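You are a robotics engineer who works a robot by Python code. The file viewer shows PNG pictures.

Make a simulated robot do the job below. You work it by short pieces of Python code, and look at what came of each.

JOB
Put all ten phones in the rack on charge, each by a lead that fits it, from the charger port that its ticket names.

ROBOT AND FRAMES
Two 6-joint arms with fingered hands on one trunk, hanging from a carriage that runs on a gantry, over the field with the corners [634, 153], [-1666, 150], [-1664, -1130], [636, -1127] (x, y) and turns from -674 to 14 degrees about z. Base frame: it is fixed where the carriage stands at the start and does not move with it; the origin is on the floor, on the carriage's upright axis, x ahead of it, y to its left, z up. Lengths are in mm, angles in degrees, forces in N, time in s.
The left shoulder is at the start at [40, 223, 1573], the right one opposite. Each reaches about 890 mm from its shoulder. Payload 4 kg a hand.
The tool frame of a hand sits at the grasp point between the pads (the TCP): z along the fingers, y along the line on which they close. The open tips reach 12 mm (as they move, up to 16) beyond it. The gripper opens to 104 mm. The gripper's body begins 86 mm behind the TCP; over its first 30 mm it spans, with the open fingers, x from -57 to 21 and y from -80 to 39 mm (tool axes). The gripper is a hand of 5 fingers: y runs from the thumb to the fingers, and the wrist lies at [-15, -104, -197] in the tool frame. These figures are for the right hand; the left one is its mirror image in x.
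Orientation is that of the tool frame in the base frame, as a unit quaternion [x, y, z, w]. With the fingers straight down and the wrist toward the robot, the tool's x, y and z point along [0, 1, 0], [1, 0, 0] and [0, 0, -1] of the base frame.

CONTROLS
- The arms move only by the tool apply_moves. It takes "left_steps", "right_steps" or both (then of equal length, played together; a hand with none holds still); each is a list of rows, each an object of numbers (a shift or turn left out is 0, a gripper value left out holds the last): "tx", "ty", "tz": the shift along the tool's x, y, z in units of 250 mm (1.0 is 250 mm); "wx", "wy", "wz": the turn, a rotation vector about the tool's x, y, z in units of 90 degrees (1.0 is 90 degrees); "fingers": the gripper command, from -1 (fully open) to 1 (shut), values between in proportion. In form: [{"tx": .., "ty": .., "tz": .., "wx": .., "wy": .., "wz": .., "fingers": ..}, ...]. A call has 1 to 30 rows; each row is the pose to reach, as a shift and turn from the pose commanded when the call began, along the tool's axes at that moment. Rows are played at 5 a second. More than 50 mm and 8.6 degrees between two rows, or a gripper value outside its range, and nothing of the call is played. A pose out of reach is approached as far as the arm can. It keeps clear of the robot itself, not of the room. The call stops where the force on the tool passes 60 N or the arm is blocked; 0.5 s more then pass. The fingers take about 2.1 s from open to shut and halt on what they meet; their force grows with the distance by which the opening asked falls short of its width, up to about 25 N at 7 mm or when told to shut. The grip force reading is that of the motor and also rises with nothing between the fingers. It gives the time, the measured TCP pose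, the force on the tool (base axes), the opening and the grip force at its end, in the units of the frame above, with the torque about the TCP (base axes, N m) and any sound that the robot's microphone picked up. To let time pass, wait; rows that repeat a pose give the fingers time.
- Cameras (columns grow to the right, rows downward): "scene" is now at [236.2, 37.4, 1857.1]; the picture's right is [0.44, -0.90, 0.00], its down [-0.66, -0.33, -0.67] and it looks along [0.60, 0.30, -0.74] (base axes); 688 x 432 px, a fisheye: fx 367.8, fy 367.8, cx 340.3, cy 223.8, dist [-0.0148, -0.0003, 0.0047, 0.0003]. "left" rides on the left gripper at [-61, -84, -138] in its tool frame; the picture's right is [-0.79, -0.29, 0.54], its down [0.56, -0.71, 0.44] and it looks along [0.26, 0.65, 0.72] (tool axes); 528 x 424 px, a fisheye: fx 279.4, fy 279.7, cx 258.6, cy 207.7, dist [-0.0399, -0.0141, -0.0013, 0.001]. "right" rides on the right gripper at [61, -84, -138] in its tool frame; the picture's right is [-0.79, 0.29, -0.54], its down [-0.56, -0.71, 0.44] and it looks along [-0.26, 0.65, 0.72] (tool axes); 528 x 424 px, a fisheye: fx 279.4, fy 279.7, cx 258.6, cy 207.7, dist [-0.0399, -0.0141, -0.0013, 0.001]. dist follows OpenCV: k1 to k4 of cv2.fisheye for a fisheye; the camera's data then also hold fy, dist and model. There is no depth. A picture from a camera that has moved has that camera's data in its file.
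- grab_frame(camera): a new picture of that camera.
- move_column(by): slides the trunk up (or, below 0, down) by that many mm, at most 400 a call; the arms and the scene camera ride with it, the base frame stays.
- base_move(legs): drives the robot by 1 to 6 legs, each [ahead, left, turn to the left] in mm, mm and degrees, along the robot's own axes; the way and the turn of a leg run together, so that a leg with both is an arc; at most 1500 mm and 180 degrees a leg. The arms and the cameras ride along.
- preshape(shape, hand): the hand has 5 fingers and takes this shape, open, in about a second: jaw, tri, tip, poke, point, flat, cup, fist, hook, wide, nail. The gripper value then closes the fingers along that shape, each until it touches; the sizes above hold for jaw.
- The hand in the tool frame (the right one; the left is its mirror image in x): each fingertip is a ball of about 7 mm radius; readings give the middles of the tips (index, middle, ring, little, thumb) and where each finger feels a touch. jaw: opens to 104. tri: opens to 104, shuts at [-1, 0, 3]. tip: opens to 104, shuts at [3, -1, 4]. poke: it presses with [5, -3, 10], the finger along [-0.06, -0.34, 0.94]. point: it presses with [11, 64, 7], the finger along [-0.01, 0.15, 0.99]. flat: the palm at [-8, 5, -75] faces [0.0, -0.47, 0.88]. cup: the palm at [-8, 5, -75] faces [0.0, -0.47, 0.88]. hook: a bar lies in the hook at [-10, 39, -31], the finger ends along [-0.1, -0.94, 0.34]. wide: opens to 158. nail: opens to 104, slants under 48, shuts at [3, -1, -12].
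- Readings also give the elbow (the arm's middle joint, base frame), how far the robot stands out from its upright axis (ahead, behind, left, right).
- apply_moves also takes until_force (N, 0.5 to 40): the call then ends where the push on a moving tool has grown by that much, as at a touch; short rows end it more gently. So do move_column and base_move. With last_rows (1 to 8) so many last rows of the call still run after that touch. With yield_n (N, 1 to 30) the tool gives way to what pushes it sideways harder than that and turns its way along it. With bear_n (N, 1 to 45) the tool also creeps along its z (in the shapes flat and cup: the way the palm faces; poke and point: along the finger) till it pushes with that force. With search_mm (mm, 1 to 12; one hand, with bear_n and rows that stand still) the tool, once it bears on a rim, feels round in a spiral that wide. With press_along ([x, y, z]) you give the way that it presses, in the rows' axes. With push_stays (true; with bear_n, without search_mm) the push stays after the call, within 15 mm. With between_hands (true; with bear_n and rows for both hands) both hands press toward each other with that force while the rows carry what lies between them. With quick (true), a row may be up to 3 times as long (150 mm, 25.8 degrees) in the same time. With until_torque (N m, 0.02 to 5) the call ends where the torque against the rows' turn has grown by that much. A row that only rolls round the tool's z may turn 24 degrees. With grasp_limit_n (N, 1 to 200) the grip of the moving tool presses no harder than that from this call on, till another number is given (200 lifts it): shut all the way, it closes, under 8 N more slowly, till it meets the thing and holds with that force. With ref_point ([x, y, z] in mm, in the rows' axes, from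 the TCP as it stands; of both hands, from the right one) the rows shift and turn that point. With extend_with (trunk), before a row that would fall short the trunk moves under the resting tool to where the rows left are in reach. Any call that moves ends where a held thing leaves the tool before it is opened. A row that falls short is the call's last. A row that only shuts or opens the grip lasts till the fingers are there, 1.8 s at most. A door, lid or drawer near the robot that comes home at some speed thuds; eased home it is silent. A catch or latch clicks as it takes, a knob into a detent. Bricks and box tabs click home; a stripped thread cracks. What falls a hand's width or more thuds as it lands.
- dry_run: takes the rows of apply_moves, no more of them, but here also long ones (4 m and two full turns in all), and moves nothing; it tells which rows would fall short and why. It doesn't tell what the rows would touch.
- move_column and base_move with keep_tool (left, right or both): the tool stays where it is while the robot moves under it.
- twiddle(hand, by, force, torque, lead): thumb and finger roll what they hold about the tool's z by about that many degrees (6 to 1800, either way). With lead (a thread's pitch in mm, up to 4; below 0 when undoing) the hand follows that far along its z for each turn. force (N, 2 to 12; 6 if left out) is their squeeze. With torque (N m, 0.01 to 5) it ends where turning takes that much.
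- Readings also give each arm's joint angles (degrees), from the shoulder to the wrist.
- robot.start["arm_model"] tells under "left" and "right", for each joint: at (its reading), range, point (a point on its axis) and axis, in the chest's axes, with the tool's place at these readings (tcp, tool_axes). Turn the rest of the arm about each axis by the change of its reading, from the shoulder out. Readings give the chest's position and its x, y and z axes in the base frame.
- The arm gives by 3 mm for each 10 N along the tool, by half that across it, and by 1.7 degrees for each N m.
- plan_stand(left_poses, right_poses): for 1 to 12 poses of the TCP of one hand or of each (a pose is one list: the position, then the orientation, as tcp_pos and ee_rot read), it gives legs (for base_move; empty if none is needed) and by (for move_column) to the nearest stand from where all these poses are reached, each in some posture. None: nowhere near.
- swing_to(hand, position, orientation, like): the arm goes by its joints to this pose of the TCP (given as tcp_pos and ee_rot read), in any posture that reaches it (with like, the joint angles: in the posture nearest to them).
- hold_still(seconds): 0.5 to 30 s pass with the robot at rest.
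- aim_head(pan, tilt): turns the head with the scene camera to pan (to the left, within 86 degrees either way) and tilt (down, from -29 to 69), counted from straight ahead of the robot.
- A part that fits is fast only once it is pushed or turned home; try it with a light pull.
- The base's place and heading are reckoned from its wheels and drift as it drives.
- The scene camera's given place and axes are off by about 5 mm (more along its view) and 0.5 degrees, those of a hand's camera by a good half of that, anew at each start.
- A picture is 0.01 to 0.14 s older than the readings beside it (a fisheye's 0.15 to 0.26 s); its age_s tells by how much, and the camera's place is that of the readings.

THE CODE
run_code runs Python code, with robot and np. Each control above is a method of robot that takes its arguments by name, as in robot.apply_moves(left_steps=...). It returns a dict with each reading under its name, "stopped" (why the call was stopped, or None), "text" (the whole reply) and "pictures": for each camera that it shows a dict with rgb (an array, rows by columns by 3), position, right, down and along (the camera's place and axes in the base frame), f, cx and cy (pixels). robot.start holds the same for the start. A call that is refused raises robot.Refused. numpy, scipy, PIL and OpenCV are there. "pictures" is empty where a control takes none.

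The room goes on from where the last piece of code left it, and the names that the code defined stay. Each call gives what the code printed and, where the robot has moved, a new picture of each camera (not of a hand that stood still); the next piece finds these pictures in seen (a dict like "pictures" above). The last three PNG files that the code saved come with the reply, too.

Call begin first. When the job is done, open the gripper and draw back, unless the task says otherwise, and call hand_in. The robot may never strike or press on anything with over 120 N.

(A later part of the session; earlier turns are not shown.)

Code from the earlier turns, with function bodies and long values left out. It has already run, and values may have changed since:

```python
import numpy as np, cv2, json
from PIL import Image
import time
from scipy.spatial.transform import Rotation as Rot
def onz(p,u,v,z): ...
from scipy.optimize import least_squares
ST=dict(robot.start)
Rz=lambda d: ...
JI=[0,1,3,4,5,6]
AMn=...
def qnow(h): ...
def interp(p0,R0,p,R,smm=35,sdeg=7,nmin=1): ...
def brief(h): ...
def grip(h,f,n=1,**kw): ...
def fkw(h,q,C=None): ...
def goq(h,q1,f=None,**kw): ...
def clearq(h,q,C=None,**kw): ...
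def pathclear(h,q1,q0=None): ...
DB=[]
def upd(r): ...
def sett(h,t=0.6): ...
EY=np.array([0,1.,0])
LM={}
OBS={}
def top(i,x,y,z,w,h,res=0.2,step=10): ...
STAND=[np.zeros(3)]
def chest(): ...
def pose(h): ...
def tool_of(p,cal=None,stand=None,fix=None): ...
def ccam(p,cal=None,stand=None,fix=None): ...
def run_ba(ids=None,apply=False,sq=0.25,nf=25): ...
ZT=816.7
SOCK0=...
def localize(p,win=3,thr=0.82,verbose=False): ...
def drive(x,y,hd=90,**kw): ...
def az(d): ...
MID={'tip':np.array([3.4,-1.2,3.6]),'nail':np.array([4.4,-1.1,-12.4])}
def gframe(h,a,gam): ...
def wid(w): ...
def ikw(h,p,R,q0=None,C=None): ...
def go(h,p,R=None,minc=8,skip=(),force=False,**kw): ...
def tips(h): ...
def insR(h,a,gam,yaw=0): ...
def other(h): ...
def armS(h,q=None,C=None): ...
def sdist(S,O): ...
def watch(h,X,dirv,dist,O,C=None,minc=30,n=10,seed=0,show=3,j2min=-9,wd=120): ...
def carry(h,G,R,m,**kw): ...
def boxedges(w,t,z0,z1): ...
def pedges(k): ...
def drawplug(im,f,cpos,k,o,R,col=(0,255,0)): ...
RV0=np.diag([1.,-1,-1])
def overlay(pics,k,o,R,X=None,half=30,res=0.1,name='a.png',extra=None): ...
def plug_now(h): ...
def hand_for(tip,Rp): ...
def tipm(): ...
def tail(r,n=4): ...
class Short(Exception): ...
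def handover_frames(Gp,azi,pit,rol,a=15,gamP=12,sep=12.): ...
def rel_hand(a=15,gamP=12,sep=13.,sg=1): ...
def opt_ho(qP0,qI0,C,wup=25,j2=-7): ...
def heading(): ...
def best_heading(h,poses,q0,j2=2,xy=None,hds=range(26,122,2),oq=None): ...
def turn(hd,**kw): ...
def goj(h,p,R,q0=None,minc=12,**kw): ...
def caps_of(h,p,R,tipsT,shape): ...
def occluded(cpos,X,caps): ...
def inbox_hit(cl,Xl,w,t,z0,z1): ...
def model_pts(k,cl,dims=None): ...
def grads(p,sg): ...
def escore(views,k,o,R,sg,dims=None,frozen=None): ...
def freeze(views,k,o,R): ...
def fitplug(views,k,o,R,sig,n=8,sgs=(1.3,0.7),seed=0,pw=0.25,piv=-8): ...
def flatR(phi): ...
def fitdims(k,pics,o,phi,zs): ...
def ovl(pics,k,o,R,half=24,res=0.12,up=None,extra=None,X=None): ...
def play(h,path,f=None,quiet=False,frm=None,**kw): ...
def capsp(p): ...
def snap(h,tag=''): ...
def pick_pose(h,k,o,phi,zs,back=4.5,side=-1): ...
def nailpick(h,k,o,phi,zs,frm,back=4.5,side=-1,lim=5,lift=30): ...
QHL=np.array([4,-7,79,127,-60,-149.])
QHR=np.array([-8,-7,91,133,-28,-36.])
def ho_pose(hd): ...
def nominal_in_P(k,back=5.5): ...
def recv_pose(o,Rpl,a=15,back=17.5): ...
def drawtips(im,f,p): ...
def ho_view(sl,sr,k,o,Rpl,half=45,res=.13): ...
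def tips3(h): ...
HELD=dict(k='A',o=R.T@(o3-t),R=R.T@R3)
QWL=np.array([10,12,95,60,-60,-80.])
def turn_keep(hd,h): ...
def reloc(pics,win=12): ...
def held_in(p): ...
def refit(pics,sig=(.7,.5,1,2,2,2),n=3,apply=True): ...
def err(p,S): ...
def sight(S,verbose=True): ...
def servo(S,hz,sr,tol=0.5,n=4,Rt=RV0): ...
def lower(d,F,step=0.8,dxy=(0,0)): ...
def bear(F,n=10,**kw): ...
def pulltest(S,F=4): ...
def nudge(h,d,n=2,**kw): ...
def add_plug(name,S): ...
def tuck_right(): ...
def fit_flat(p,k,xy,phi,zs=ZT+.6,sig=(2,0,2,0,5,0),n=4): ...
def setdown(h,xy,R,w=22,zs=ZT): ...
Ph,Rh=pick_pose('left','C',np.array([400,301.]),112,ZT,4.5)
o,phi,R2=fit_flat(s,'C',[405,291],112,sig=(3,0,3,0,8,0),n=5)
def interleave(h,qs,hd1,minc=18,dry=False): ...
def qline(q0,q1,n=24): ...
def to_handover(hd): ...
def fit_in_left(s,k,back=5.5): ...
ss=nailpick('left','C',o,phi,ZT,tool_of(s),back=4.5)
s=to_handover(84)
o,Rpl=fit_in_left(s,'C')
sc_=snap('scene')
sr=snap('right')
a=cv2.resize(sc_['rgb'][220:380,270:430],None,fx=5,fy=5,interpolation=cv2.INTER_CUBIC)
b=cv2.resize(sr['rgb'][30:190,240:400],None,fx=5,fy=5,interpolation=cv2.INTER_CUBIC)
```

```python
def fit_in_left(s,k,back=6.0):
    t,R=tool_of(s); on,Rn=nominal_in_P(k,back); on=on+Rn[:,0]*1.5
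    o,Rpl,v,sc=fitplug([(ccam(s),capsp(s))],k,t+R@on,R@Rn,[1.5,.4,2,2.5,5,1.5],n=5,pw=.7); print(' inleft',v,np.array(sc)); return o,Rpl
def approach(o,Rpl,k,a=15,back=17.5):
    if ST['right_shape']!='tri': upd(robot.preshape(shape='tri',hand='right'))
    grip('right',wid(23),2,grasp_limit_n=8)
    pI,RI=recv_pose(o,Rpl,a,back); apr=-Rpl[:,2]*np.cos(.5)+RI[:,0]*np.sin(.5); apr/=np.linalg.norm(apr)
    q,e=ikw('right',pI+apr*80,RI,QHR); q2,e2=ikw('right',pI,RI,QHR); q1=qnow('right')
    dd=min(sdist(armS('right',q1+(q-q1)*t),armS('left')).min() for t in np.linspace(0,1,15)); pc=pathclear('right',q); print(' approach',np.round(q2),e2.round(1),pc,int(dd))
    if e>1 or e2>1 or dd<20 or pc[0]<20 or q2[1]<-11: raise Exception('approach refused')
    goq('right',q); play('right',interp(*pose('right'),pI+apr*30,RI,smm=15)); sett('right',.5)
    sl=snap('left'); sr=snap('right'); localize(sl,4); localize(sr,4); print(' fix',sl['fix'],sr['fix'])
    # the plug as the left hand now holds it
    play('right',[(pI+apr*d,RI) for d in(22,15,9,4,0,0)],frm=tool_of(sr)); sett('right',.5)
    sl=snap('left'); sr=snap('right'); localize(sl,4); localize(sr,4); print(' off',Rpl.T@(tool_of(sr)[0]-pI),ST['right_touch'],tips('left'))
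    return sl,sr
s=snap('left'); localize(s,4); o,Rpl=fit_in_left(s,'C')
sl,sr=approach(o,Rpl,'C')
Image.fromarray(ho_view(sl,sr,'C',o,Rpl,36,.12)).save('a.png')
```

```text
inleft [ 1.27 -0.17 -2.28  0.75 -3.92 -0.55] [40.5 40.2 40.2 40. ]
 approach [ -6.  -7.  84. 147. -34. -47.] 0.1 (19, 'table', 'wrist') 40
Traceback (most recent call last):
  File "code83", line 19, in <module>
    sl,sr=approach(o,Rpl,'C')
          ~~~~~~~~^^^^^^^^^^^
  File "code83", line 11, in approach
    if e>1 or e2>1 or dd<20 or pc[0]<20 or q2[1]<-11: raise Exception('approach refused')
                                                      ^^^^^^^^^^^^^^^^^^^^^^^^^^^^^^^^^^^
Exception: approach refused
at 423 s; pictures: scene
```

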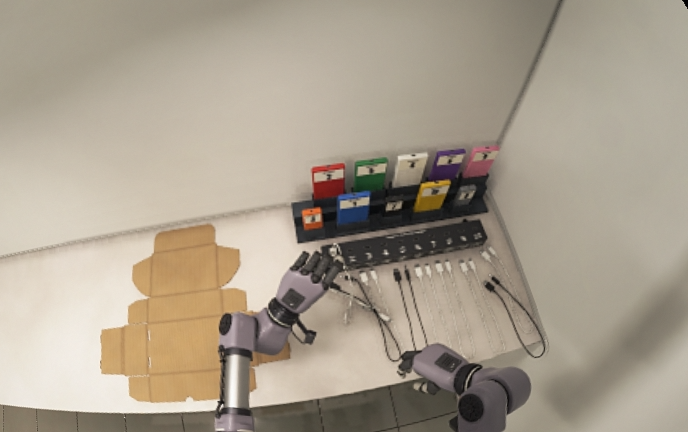

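```python
def square_left(s,o,Rpl,k):
    t,R=tool_of(s); oL,RL=R.T@(o-t),R.T@Rpl
    pI,RI=fkw('right',np.array([-7.8,-6,93.5,126,-27,-23.]))[:2]; u,pt=gframe('right',15,0); z=RI@pt; y=-RI@u
    Rt=np.array([np.cross(y,z),y,z]).T; ot=pI+RI@MID['tri']+z*17.5+[0,0,4]
    Rn=Rt@RL.T; pn=ot-Rn@oL; q,e=ikw('left',pn,Rn); print(' square',np.round(q),e.round(1),pn-t)
    if e>1 or q[1]<-10.5: raise Exception('square refused')
    play('left',interp(t,R,pn,Rn,smm=10,sdeg=4)+[(pn,Rn)],frm=(t,R)); sett('left',.5); s=snap('left'); localize(s,4); t,R=tool_of(s)
    return s,t+R@oL,R@RL
s,o,Rpl=square_left(s,o,Rpl,'C')
sl,sr=approach(o,Rpl,'C')
Image.fromarray(ho_view(sl,sr,'C',o,Rpl,36,.12)).save('a.png')
```

```text
square [  -0.  -11.   88.  121.  -51. -143.] 0.0 [ 9.34  3.1  10.22]
Traceback (most recent call last):
  File "code84", line 10, in <module>
    s,o,Rpl=square_left(s,o,Rpl,'C')
            ~~~~~~~~~~~^^^^^^^^^^^^^
  File "code84", line 7, in square_left
    if e>1 or q[1]<-10.5: raise Exception('square refused')
                          ^^^^^^^^^^^^^^^^^^^^^^^^^^^^^^^^^
Exception: square refused
at 423 s; pictures: none, as the robot has not moved
```

```python
def square_left(s,o,Rpl,k,a=15):
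    t,R=tool_of(s); oL,RL=R.T@(o-t),R.T@Rpl; tr,Rr=recv_pose(oL,RL,a)
    rg=np.vstack([AMn['left']['rg'][JI],AMn['right']['rg'][JI]]).copy(); rg[:,0]+=12; rg[:,1]-=12; rg[[1,7],0]=-8; rg[[4,10],1]=-20; rg[9,1]=140
    x0=np.r_[qnow('left'),-7.8,-6,93.5,126,-27,-23.]; wt=np.array([1,1,1,.5,.5,.5,.4,.4,.4,.2,.2,.2])*.5
    def res(x):
        pP,RP,a_=fkw('left',x[:6]); pI,RI,b=fkw('right',x[6:])
        return np.r_[(pP+RP@tr-pI)*3,Rot.from_matrix(RP@Rr@RI.T).as_rotvec()*600,wt*(x-x0),max(0,ZT+112-a_[4,2]),max(0,ZT+112-b[4,2])]
    x=least_squares(res,np.clip(x0,rg[:,0]+.1,rg[:,1]-.1),bounds=(rg[:,0],rg[:,1]),max_nfev=60).x
    a0,A0,_=fkw('left',qnow('left')); a1,A1,_=fkw('left',x[:6]); pn=t+a1-a0; Rn=A1@A0.T@R; print(' square',np.round(x),pn-t)
    if np.linalg.norm(pn-t)>50: raise Exception('square refused')
    if np.abs(x[:6]-qnow('left')).max()>1.5:
        play('left',interp(t,R,pn,Rn,smm=10,sdeg=4)+[(pn,Rn)],frm=(t,R)); sett('left',.5); s=snap('left'); localize(s,4); t,R=tool_of(s)
    return s,t+R@oL,R@RL
s,o,Rpl=square_left(s,o,Rpl,'C')
sl,sr=approach(o,Rpl,'C')
Image.fromarray(ho_view(sl,sr,'C',o,Rpl,36,.12)).save('a.png')
```

```text
square [   4.   -8.   79.  130.  -57. -147.   -7.   -8.   93.  126.  -26.  -30.] [1.14 8.06 7.43]
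 approach [ -8.  -8.  94. 125. -26. -29.] 0.1 (56, 'table', 'wrist') 44
 fix [-0.28 -0.73  1.4  -0.15 -0.23  0.13] [ 0.53 -0.49 -1.85 -0.33 -0.04 -0.12]
 off [-0.08  0.52 -0.93] None ([[-7.1, 9.1, -11.1], [-0.6, -12.8, -13.2]], [[-4.4, 3.9, -8.1], [-2.1, -8.2, -5.7]])
at 433 s; pictures: scene, right, left, a.png
```

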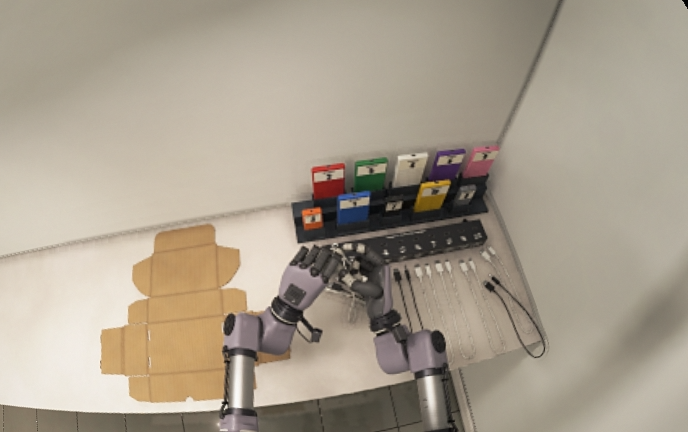

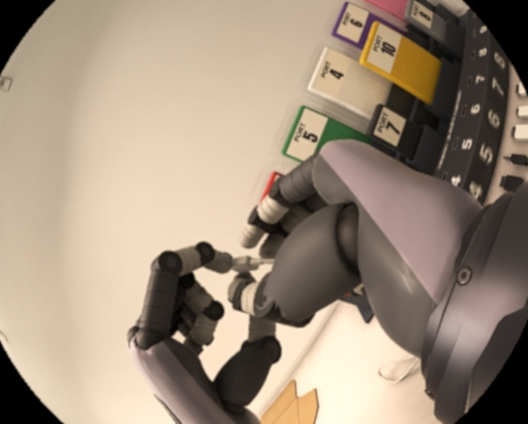

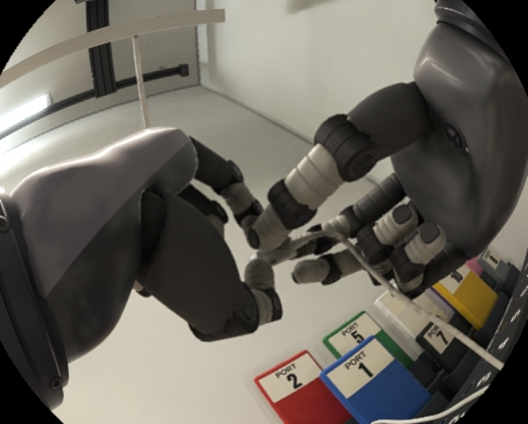

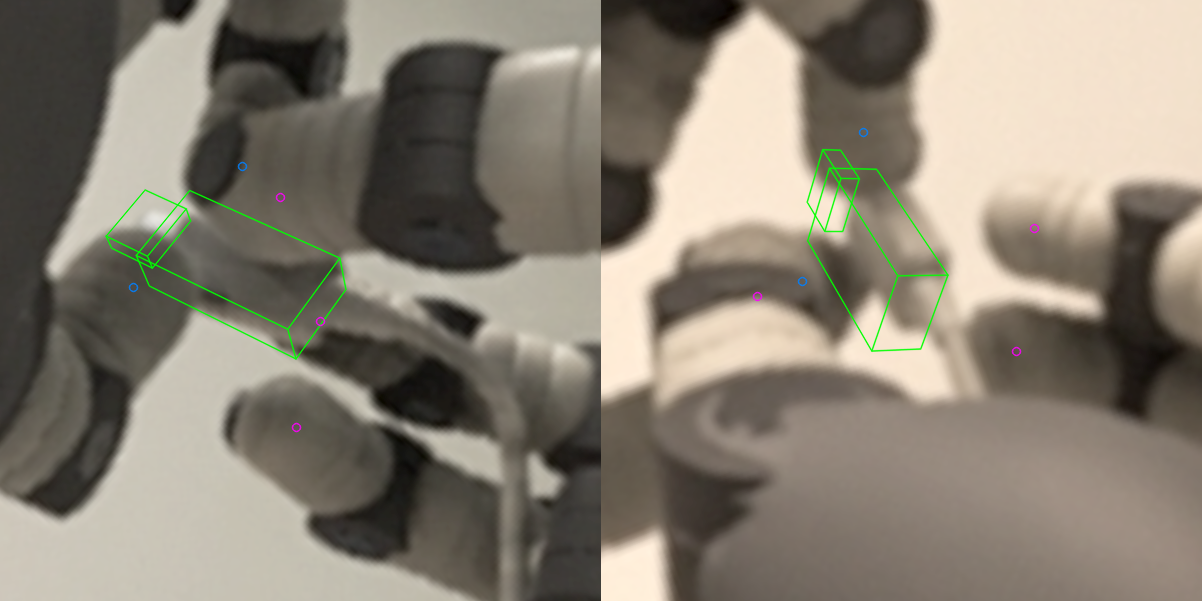

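```python
def fit2(sl,sr,k,o,Rpl,sig=(2,2,1.5,4,4,3),n=6):
    cp=capsp(sl)+capsp(sr); o2,R2,v,sc=fitplug([(ccam(sl),cp),(ccam(sr),cp)],k,o,Rpl,sig,n=n,pw=.5); print(' fit2',v,np.array(sc)); return o2,R2
o2,R2=fit2(sl,sr,'C',o-Rpl[:,1]*2+Rpl[:,0]*(-1),Rpl)
print(Rpl.T@(o2-o)); Image.fromarray(ho_view(sl,sr,'C',o2,R2,30,.1)).save('a.png')
```

```text
fit2 [ 0.2  -0.76  0.01  6.58  2.61 -3.72] [83.4 82.5 81.7 78.1]
[-0.47 -3.68 -0.05]
at 433 s; pictures: a.png
```

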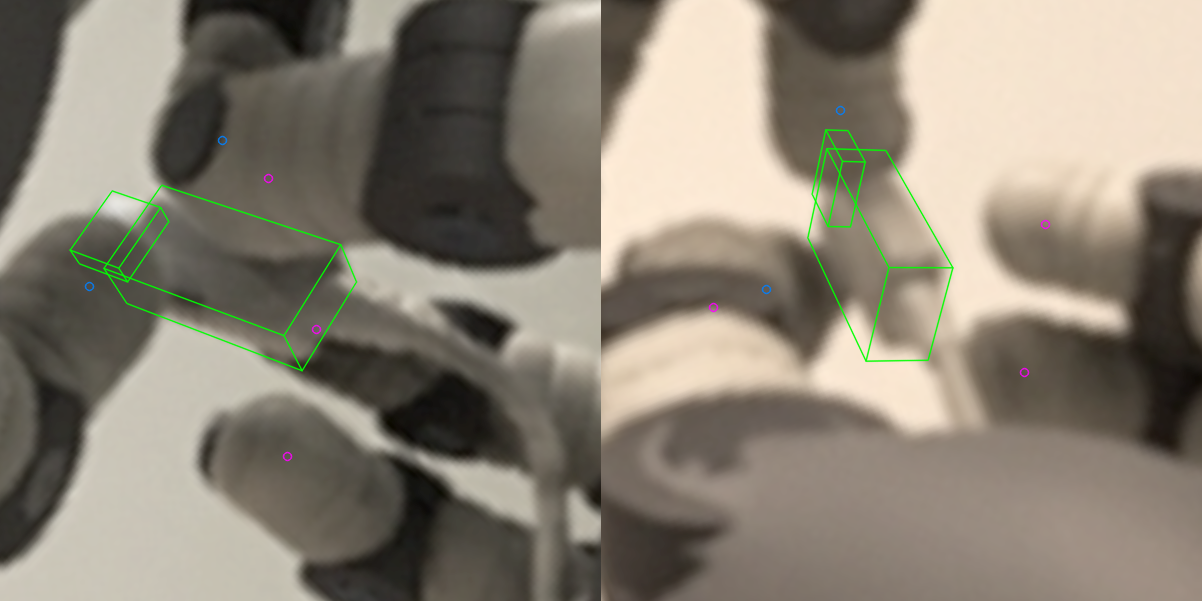

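```python
def take(o,Rpl,k,sr,lim=16,a=15,back=17.5,Rkeep=None):
    pI,RI=recv_pose(o,Rpl,a,back); t,R=tool_of(sr)
    if Rkeep is not None: RI=Rkeep; pI=o-Rpl[:,2]*back-RI@MID['tri']
    if np.linalg.norm(pI-t)>0.9: play('right',[(pI,RI)]*2,frm=(t,R))
    grip('right',1,5,grasp_limit_n=8); print(' closed',ST['right_grip_width'],ST['right_grip_force'],tips3('right'))
    if ST['right_grip_force']<5 or not ST['right_touch']: raise Exception('no grip')
    grip('left',wid(26),2); p,R=pose('left'); play('left',[(p+Rpl[:,2]*d+Rpl[:,1]*d*.5,R) for d in(8,20,35)])
    grip('right',1,4,grasp_limit_n=lim); sett('right',.5); print(' held',ST['right_grip_width'],ST['right_grip_force'],tips3('right'))
    sl=snap('left'); sr=snap('right'); localize(sl,4); localize(sr,4); t,R=tool_of(sr)
    u,pt=gframe('right',a,0); y=-u; Rn=np.array([np.cross(y,pt),y,pt]).T; on=MID['tri']+pt*back
    o3,R3=fit2(sl,sr,k,t+R@on,R@Rn,(1.2,.8,2,3,4,2),n=5); HELD.update(k=k,o=R.T@(o3-t),R=R.T@R3); print(' HELD',HELD['o'],HELD['R'][:,2])
    Image.fromarray(ho_view(sl,sr,k,o3+0,R3,32,.1)).save('a.png'); return sl,sr
sl,sr=take(o2,R2,'C',sr,lim=14,Rkeep=tool_of(sr)[1])
```

```text
closed 2.9 6.8 ([[6.4, 7.0, 4.8], [-10.6, 7.6, 3.8], [0.1, -10.4, 4.1]], [[5.4, 1.4, 4.3], [-6.5, 3.5, 4.5], [1.5, -4.7, 2.0]])
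 held 0.0 13.6 ([[6.4, 7.0, 4.8], [-9.4, 7.1, 3.7], [1.0, -9.4, 2.9]], [[5.9, 3.0, 5.8], [-7.5, 4.1, 4.3], [1.4, -4.0, 2.8]])
 fit2 [ 0.55 -0.84 -0.33  0.09  4.79 -1.79] [79.7 79.7 77.1 69.7]
 HELD [ 1.96  0.26 20.58] [0.18 0.   0.98]
at 440 s; pictures: scene, right, left, a.png
```

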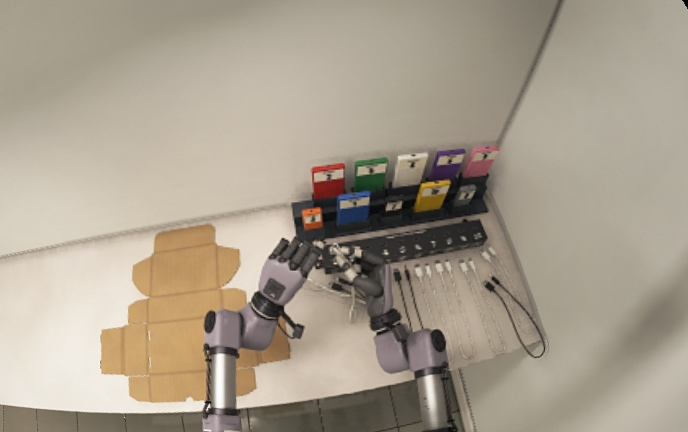

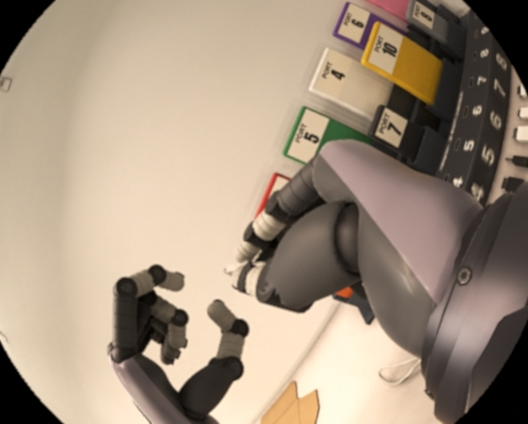

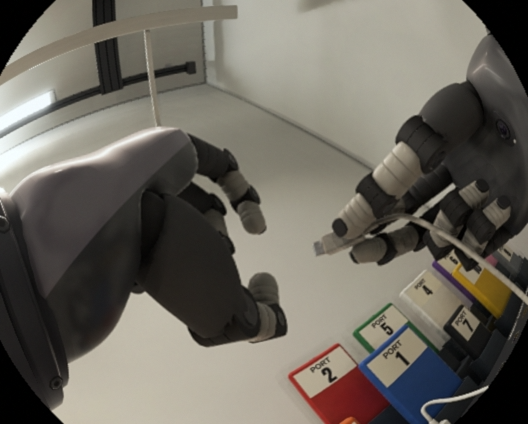

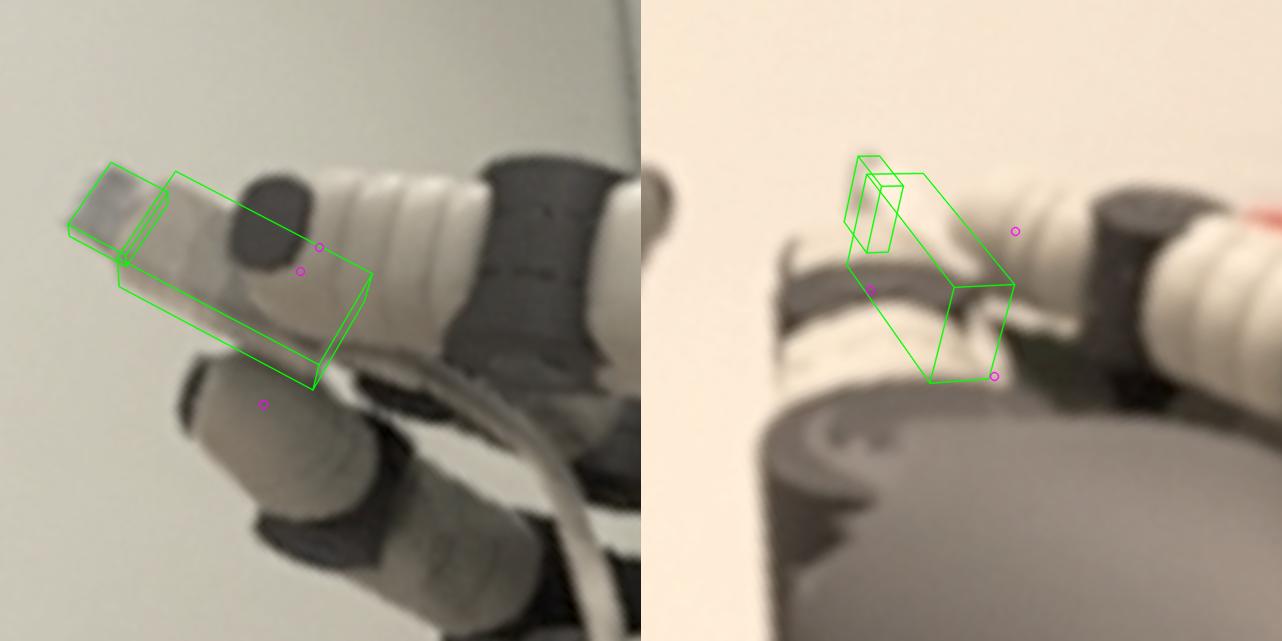

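```python
for p in DB:
    if p['h']!='scene' and p['id']!=4 and p['id']<50: localize(p,3)
seen_=set(); ids=[]
for i in sorted(OBS):
    p=DB[i]; key=(p['h'],p['st'],tuple(np.round(p['q']/2)))
    if key in seen_ or len(OBS[i])<4 or i==4: continue
    seen_.add(key); ids.append(i)
t0=time.time(); D=run_ba(ids,apply=True); print(len(ids),time.time()-t0)
for n in LM:
    if n[0] in'ts': print(n,LM[n][0],sum(n in OBS[i] for i in ids),end=' | ')
print(STAND[-1])
localize(sl,4,verbose=True); localize(sr,4,verbose=True); o3,R3=fit2(sl,sr,'C',*held_in(sr),(1.2,.8,2,3,4,2),n=3); t,R=tool_of(sr); HELD.update(o=R.T@(o3-t),R=R.T@R3); print(HELD)
```

```text
rms 0.085 p1 [518.27 372.17 858.52] 0.12 fix rms [0.29 0.31 0.36 0.03 0.13 0.04]
left {'he': array([ 3.19,  1.09,  5.02, -0.14, -0.22, -0.02]), 'dq': array([-0.36,  0.06,  0.05,  0.06,  0.02, -0.  ]), 'b': array([-1.04, -0.22, -0.65]), 'k': np.float64(1.0001684493386689)} sd [0.42 0.45 0.53 0.09 0.06 0.19]
right {'he': array([-0.08, -2.33, -5.22,  0.03,  0.02,  0.08]), 'dq': array([-0.18, -0.04, -0.14,  0.04, -0.02,  0.03]), 'b': array([-0.96,  0.36, -0.67]), 'k': np.float64(0.9995211443358056)} sd [0.32 0.44 0.36 0.08 0.06 0.19]
48 21.303058624267578
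t3 [481.84 444.44 912.21] 19 | t1 [581.94 445.95 952.11] 17 | t7 [682.21 445.22 911.92] 17 | t10 [781.89 446.24 952.06] 11 | t8 [881.75 445.47 912.  ] 6 | t2 [531.93 500.91 996.72] 20 | t5 [632.02 501.4  996.82] 13 | t4 [731.72 501.31 996.92] 13 | t6 [831.98 501.58 996.75] 10 | t9 [931.86 501.59 996.88] 4 | s3 [481.84 452.42 936.26] 2 | s7 [682.  452.8 935. ] 1 | s8 [882.3 453.3 935. ] 1 | s1 [583.2 453.2 975. ] 1 | s10 [782.1 453.3 975. ] 1 | s2 [ 532.6  508.9 1020. ] 1 | s5 [ 631.9  508.3 1020. ] 1 | s4 [ 732.2  508.7 1020. ] 1 | s6 [ 832.1  509.2 1020. ] 1 | s9 [ 932.5  509.3 1020. ] 1 | [ 0.41 -0.12  0.08]
loc 97 left 5 [ 0.32 -0.09  0.43 -0.01 -0.11 -0.04] 0.07
loc 98 right 10 [-0.07  0.36 -0.07 -0.05 -0.02  0.07] 0.2
 fit2 [ 0.05  0.17 -0.1   0.44 -0.06 -1.15] [83.1 83.  74.6]
{'k': 'C', 'o': array([ 1.89,  0.16, 20.48]), 'R': array([[-0.98, -0.05,  0.18],
       [ 0.05, -1.  ,  0.01],
       [ 0.18,  0.02,  0.98]])}
at 440 s; pictures: none, as the robot has not moved
```

```python
for k,(x,y,z,i) in SOCK0.items():
    z=LM['t%d'%k][0][2]+24.2; uv=OBS[i].get('s%d'%k); LM['s%d'%k][0]=onz(ccam(DB[i]),*uv,z); print(k,LM['s%d'%k][0],end=' ')
def left_away(Rpl):
    p,R=pose('left'); go('left',p+Rpl[:,2]*20+Rpl[:,1]*45,R)
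    if pathclear('left',QWL)[0]<20: raise Exception('left path')
    goq('left',QWL)
def deliver(S,up=55,front=60,Rt=RV0,j2=-2,dry=False):
    pn,Rn=hand_for(S,Rt); pre=np.array([S[0],min(S[1]-front,330+(S[2]>900)*60),max(S[2]+up,955)])
    pp,_=hand_for(pre,Rt); b=best_heading('right',[(pn,Rn),(pp,Rn)],[10,0,80,0,-60,0],j2=j2,hds=range(56,124,2)); print(' heading',b)
    C=(chest()[0],Rz(b[1])); p0,R0,_=fkw('right',qnow('right'),C); q=qnow('right'); qs=[q]
    for g,RR in interp(p0+R0@tipm(),R0,pre,Rn,20,6):
        q,e=ikw('right',g-RR@tipm(),RR,q,C); qs.append(q)
        if e>1 or q[1]<-11: raise Exception(f'deliver path {q} {e}')
    interleave('right',qs,b[1],dry=dry)
    if dry: return
    sett('right',.5); s=snap('right'); reloc([s])
    carry('right',S+[0,0,22],Rn,tipm(),minc=3); sr,e=sight(S); print(brief('right'),tips3('right')); return sr
print(); left_away(R3)
SK=LM['s1'][0].copy(); sr=deliver(SK)
Image.fromarray(ovl([sr],'C',*held_in(sr),30,.09,extra=[SK])).save('a.png')
```

```text
3 [481.75 452.39 936.41] 7 [682.25 452.68 936.12] 8 [882.07 453.42 936.2 ] 1 [581.79 452.76 976.31] 10 [782.3  453.3  976.26] 2 [ 531.55  507.83 1020.92] 5 [ 632.49  507.9  1021.02] 4 [ 732.23  508.23 1021.12] 6 [ 832.08  508.58 1020.95] 9 [ 931.85  508.81 1021.08] 
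 heading (np.float64(8.648871475260481), 108, array([ 22.,  -2., 105., -22., -95.,   9.]))
 plan [[471, 301, 1021], [626, 304, 1047], [514, 332, 1047], [642, 372, 1059], [580, 390, 1059]] (60, 'table', 'wrist') 192
drive None [ 433.84 -220.79 1382.6 ] 90.2
drive None [ 433.84 -220.79 1382.6 ] 102.0
drive None [ 433.84 -220.79 1382.6 ] 108.0
stand [-1.24 -0.4   0.09] n [9] rms 0.2
 tip-socket [ 0.23 -0.5  22.46] tilt [ 0.1  -0.27 -0.06]
right: p=[ 581.22  453.1  1027.65] F=[-0.2, 0.4, -0.9] w=0.2 gf=13.4 q=[ 28.2   1.8  88.8 -18.9 -84.6  13.3] stop=None ([[6.4, 7.0, 4.8], [-9.8, 4.2, 3.5], [-0.4, -7.5, 2.6]], [[5.1, 3.2, 4.0], [-5.7, 4.2, 2.8], [0.3, -3.8, 3.0]])
at 458 s; pictures: scene, right, left, a.png
```

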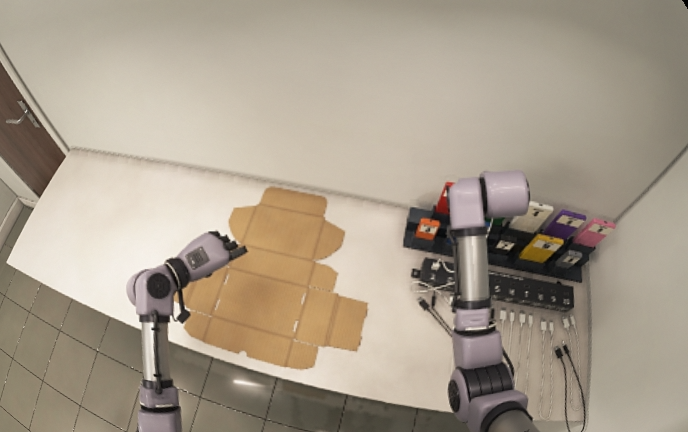

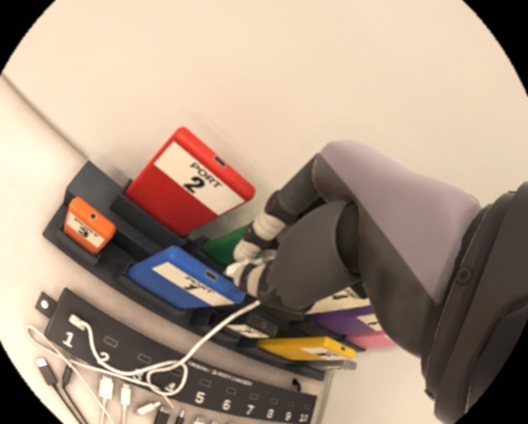

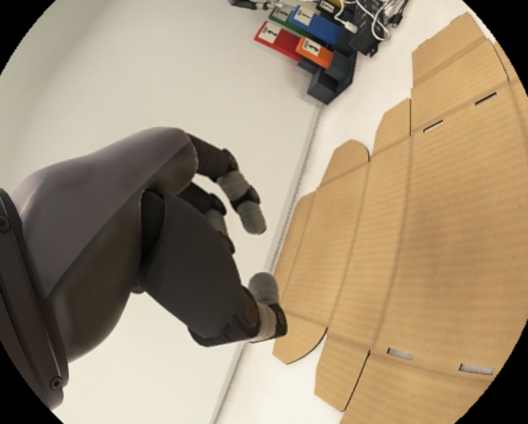

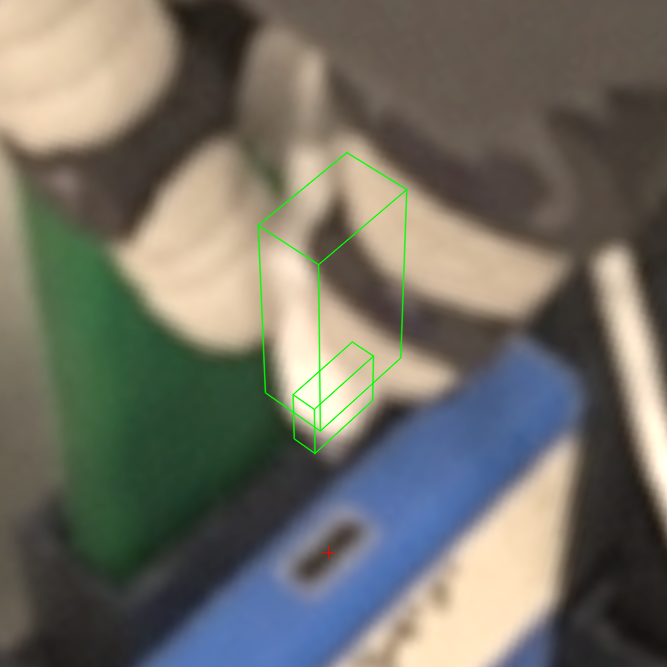

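```python
upd(robot.preshape(shape='fist',hand='left'))
ql=watch('left',SK+[0,0,20],[-1,-.2,.1],200,armS('right'),n=15,show=4,j2min=-10); print(pathclear('left',ql))
```

```text
3673 [  48.  -10.   25.  124.  -72. -164.] cam-X [-307. -124.   -1.] pix [485. 125.] tcp [ 330.  452. 1103.] [(81, 'back', 't0')] 122
3677 [  48.  -10.   25.  124.  -72. -164.] cam-X [-307. -124.   -1.] pix [485. 125.] tcp [ 330.  452. 1103.] [(81, 'back', 't0')] 122
3701 [  48.  -10.   25.  124.  -72. -164.] cam-X [-306. -124.   -1.] pix [485. 125.] tcp [ 330.  453. 1102.] [(80, 'back', 't0')] 123
4418 [  49.  -10.   25.  117.  -79. -162.] cam-X [-313. -135.   -8.] pix [463. 170.] tcp [ 349.  426. 1096.] [(105, 'back', 't0')] 108
(81, 'back', 't0')
at 463 s; pictures: scene, left
```

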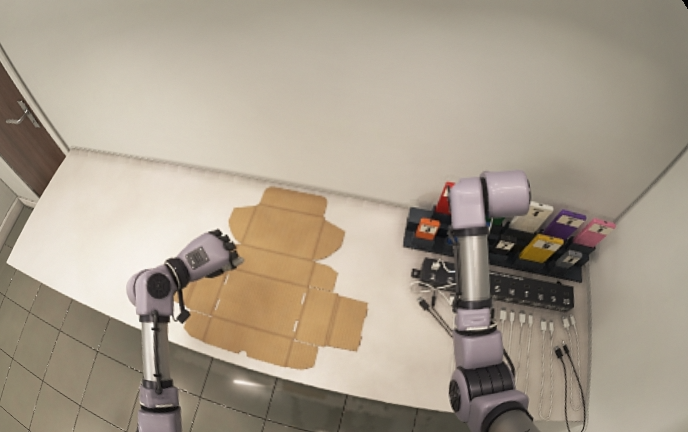

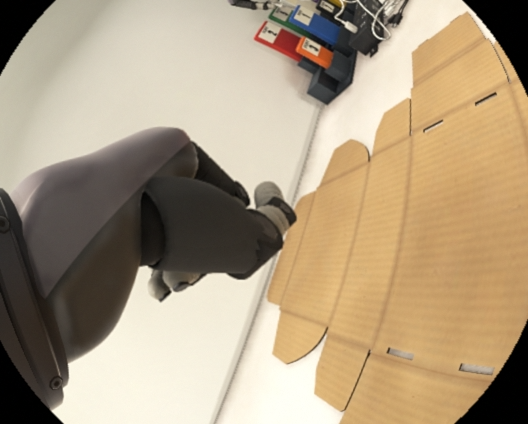

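```python
goq('left',ql); sett('left',.5); sl=snap('left'); localize(sl,4,verbose=True); sr=snap('right'); localize(sr,3,verbose=True); print(tips3('right'),ST['right_grip_force'])
i0=ovl([sl,sr],'C',*held_in(sr),24,.1,extra=[SK])
o,Rp=held_in(sr); o2,R2,v,sc=fitplug([(ccam(p),capsp(sr)) for p in(sl,sr)],'C',o,Rp,(1,1,1,3,4,10),n=8,piv=-17,pw=.5); print(v,np.array(sc))
Image.fromarray(np.vstack([i0,ovl([sl,sr],'C',o2,R2,24,.1,extra=[SK],X=o-Rp[:,2]*6)])).save('a.png')
```

```text
loc 102 right 9 [-0.18  0.52 -0.13  0.07  0.   -0.07] 0.24
([[5.7, 7.3, 4.1], [-9.9, 4.1, 4.1], [1.4, -7.9, 3.3]], [[4.6, 2.5, 3.9], [-4.5, 3.0, 2.9], [2.4, -3.7, 2.7]]) 13.9
[-0.28  0.94 -0.31 -1.7  -0.71 -3.59] [58.1 58.1 58.1 58.1]
at 467 s; pictures: scene, left, a.png
```

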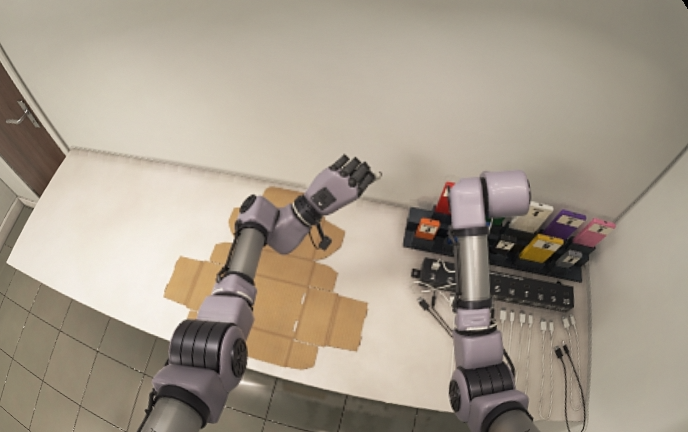

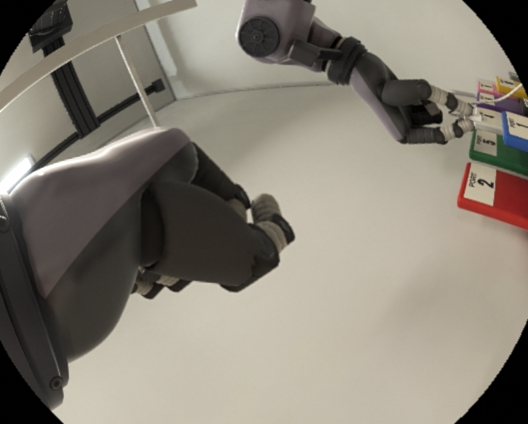

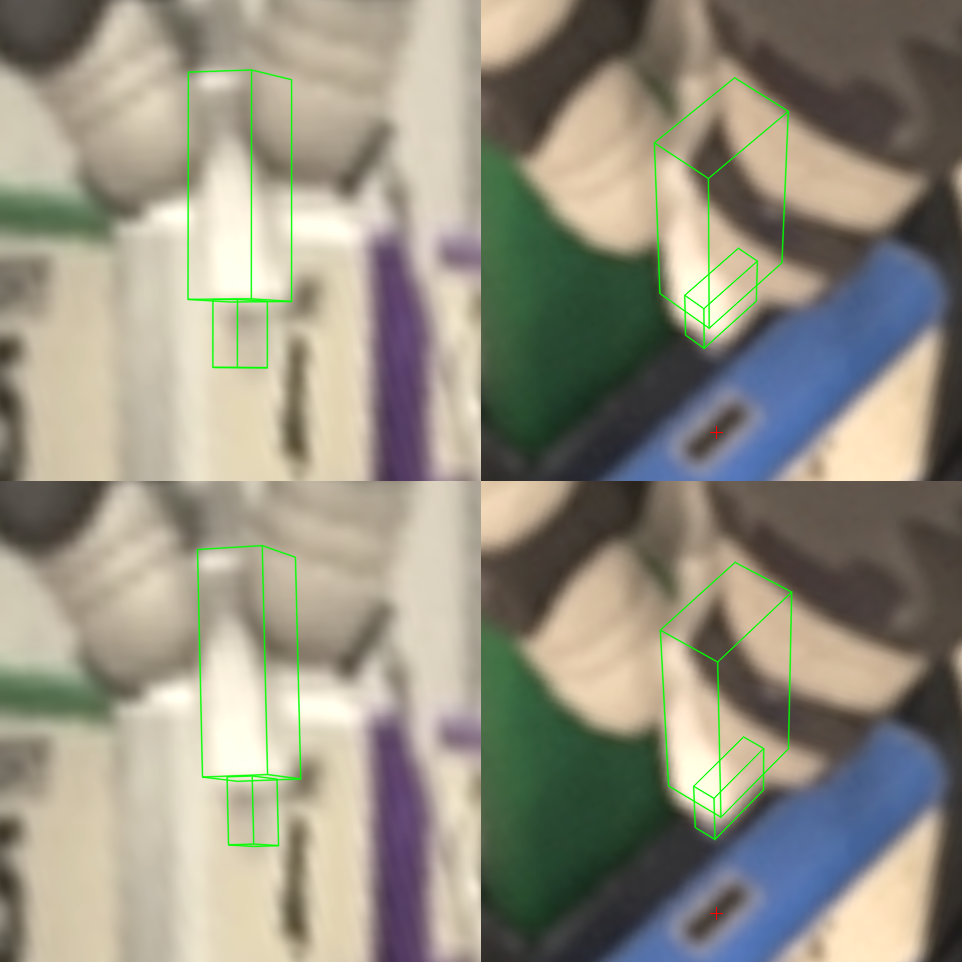

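```python
t,R=tool_of(sr); HELD.update(o=R.T@(o2-t),R=R.T@R2)
sr=servo(SK,3,sr); sl=snap('left'); localize(sl,4,verbose=True); i0=ovl([sl,sr],'C',*held_in(sr),20,.1,extra=[SK])
lower(10,4); sr,e=sight(SK); print(ST['right_mean force'],tips3('right')); sl=snap('left'); localize(sl,4)
Image.fromarray(np.hstack([i0,ovl([sl,sr],'C',*held_in(sr),20,.1,extra=[SK])])).save('a.png')
```

```text
tip-socket [-0.16 -0.3   2.79] tilt [-0.1   0.04 -0.08]
 lower [ 0.8   1.69 -1.31] F [0.1, 0.2, 0.6] ['stopped in row 9 (right hand): the force on the tool changed by as much as was asked; the '] {}
 tip-socket [-0.21  0.52  0.22] tilt [-0.07  0.   -0.11]
[0.34, -0.04, 0.49] ([[5.7, 7.3, 4.1], [-9.9, 4.1, 4.1], [-0.2, -7.9, 3.0]], [[5.0, 3.2, 3.5], [-4.8, 2.8, 2.8], [2.2, -3.2, 3.3]])
at 472 s; pictures: scene, right, a.png
```

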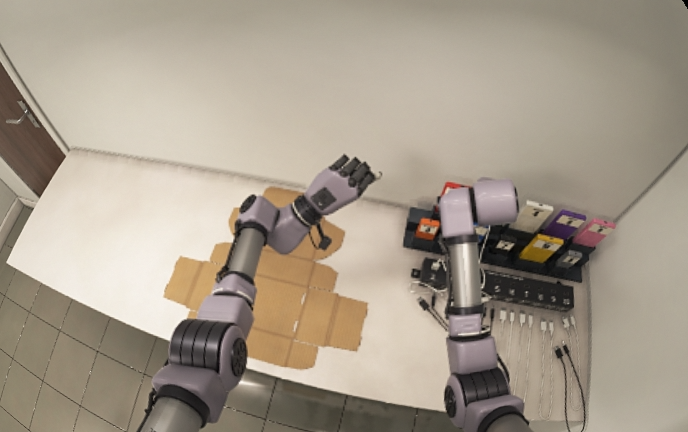

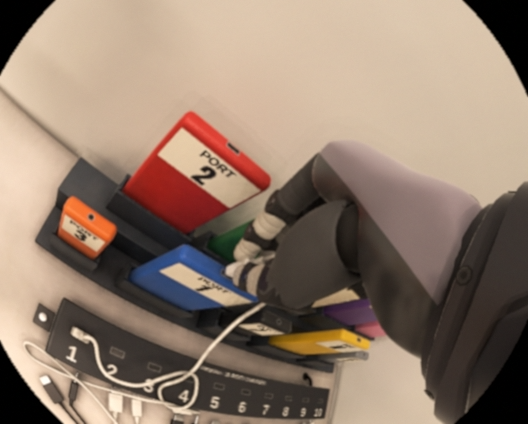

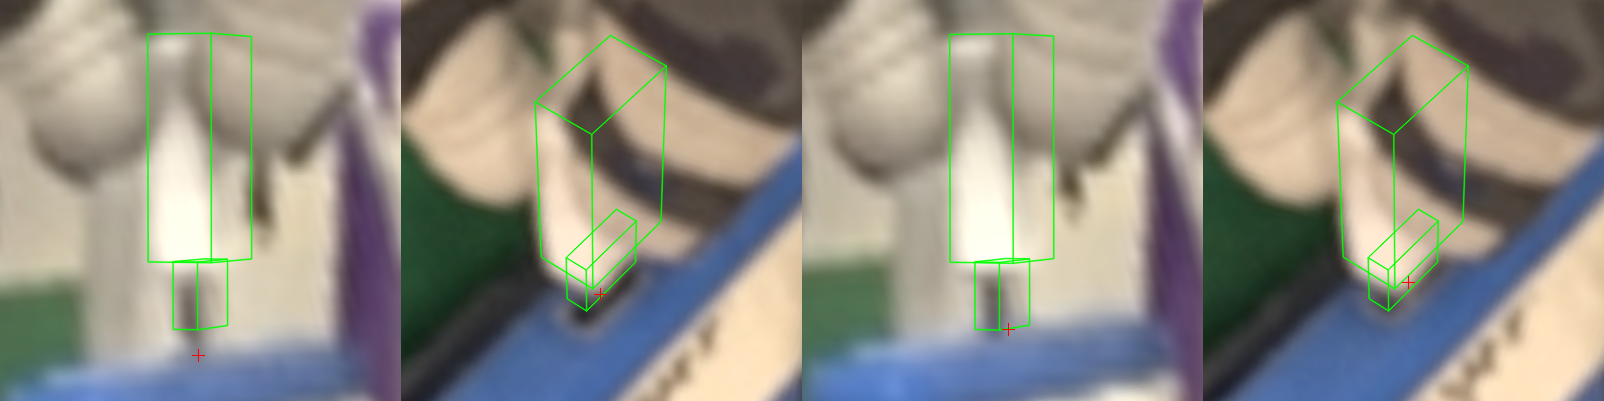

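```python
nudge('right',[0.1,-0.5,0]); grip('right',1,2,grasp_limit_n=18)
bear(7,6); sr,e=sight(SK); print(ST['right_mean force'],tips3('right')); sl=snap('left'); localize(sl,4)
Image.fromarray(ovl([sl,sr],'C',*held_in(sr),20,.07,extra=[SK])).save('a.png')
```

```text
bear 7 [-1.4   2.69 -1.12] F [-1.3, 0.3, 6.1] t 1.4 []
 tip-socket [-0.5   1.38 -0.88] tilt [ 0.08  0.03 -0.14]
[-0.71, -0.4, 6.78] ([[6.0, 7.7, 5.5], [-9.9, 4.1, 4.1], [1.6, -8.0, 3.9]], [[5.2, 2.7, 4.3], [-4.9, 3.2, 3.1], [2.4, -2.7, 2.9]])
at 475 s; pictures: scene, a.png
```

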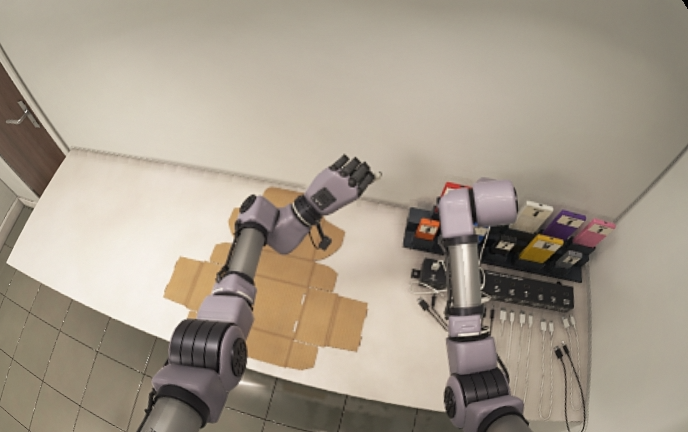

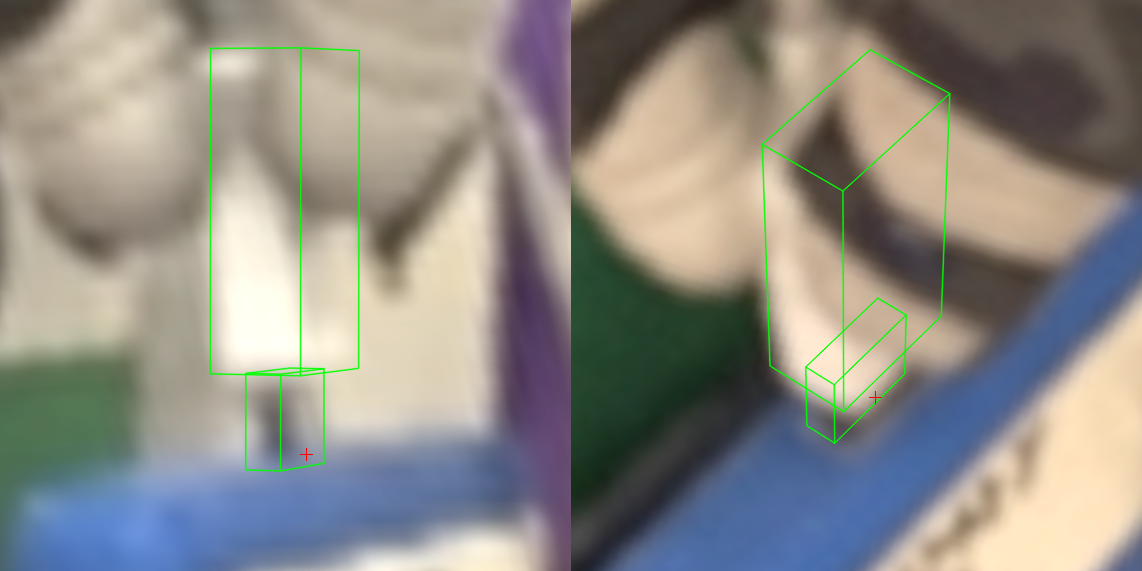

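```python
r=bear(12,5,search_mm=2); sr,e=sight(SK); print(ST['right_mean force'],tips3('right')); sl=snap('left'); localize(sl,4)
Image.fromarray(ovl([sl,sr],'C',*held_in(sr),20,.07,extra=[SK])).save('a.png')
```

```text
bear 12 [ 1.2  -0.71 -1.59] F [-1.0, 0.7, 7.6] t 16.5 ['the right tool went since the first touch: [-0.4, 0.8, -1.5]']
 tip-socket [-0.86  2.08 -2.38] tilt [ 0.13  0.02 -0.12]
[-0.79, 0.24, 7.55] ([[6.0, 7.7, 5.5], [-10.4, 3.1, 3.7], [0.6, -7.7, 1.9]], [[5.2, 3.0, 3.9], [-5.6, 1.8, 3.5], [2.0, -2.5, 2.9]])
at 492 s; pictures: scene, a.png
```

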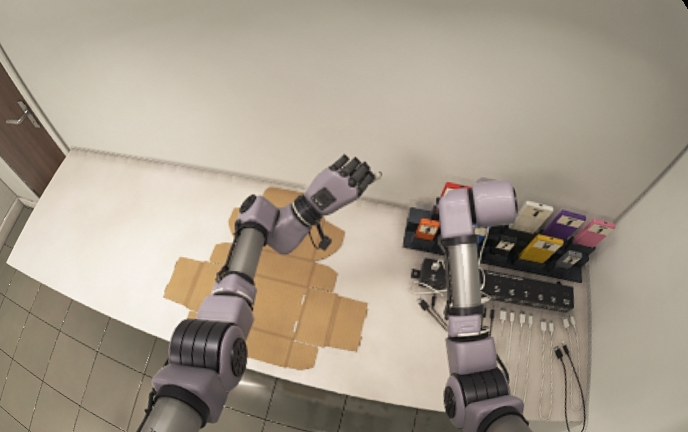

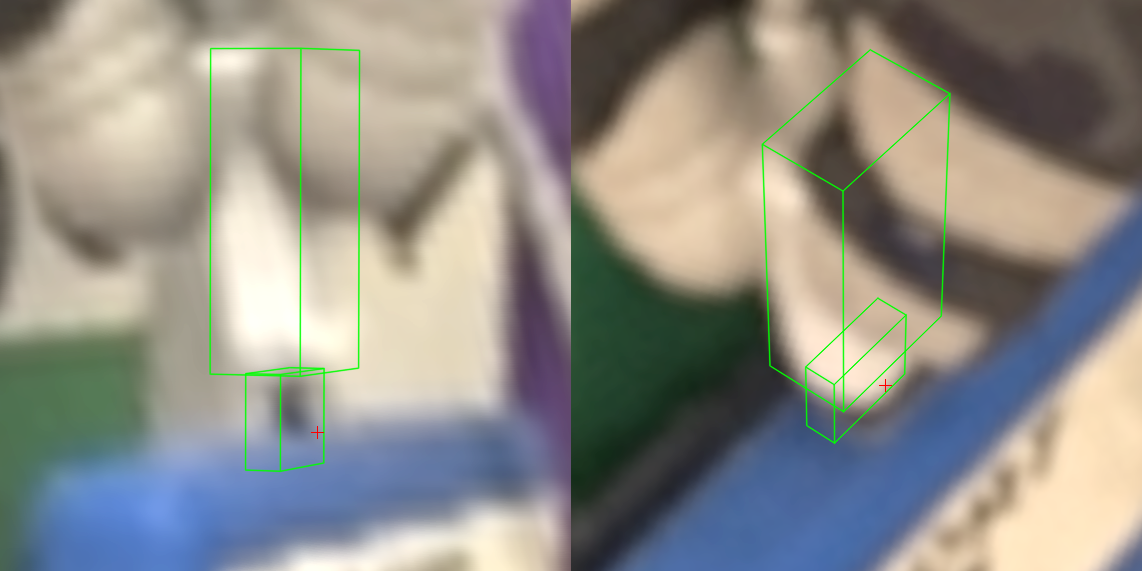

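```python
nudge('right',[0.8,-2.2,0]); sr,e=sight(SK); print(ST['right_mean force']); sl=snap('left'); localize(sl,4); i0=ovl([sl,sr],'C',*held_in(sr),20,.1,extra=[SK])
r=bear(14,8); sr,e=sight(SK); print(ST['right_mean force'],tips3('right')); sl=snap('left'); localize(sl,4)
Image.fromarray(np.hstack([i0,ovl([sl,sr],'C',*held_in(sr),20,.1,extra=[SK])])).save('a.png')
```

```text
tip-socket [-0.5  -0.04 -2.27] tilt [ 0.16  0.06 -0.13]
[-1.26, 0.98, 6.92]
 bear 14 [-1.6   1.49 -1.51] F [-3.0, 0.5, 12.9] t 1.8 []
 tip-socket [-1.39  1.58 -3.2 ] tilt [ 0.52  0.03 -0.13]
[-1.8, 0.61, 13.59] ([[6.0, 7.7, 5.5], [-9.6, 3.3, 3.0], [-0.1, -8.1, 1.9]], [[4.8, 2.8, 3.7], [-5.0, 1.8, 2.7], [0.7, -3.4, 2.9]])
at 495 s; pictures: scene, a.png
```

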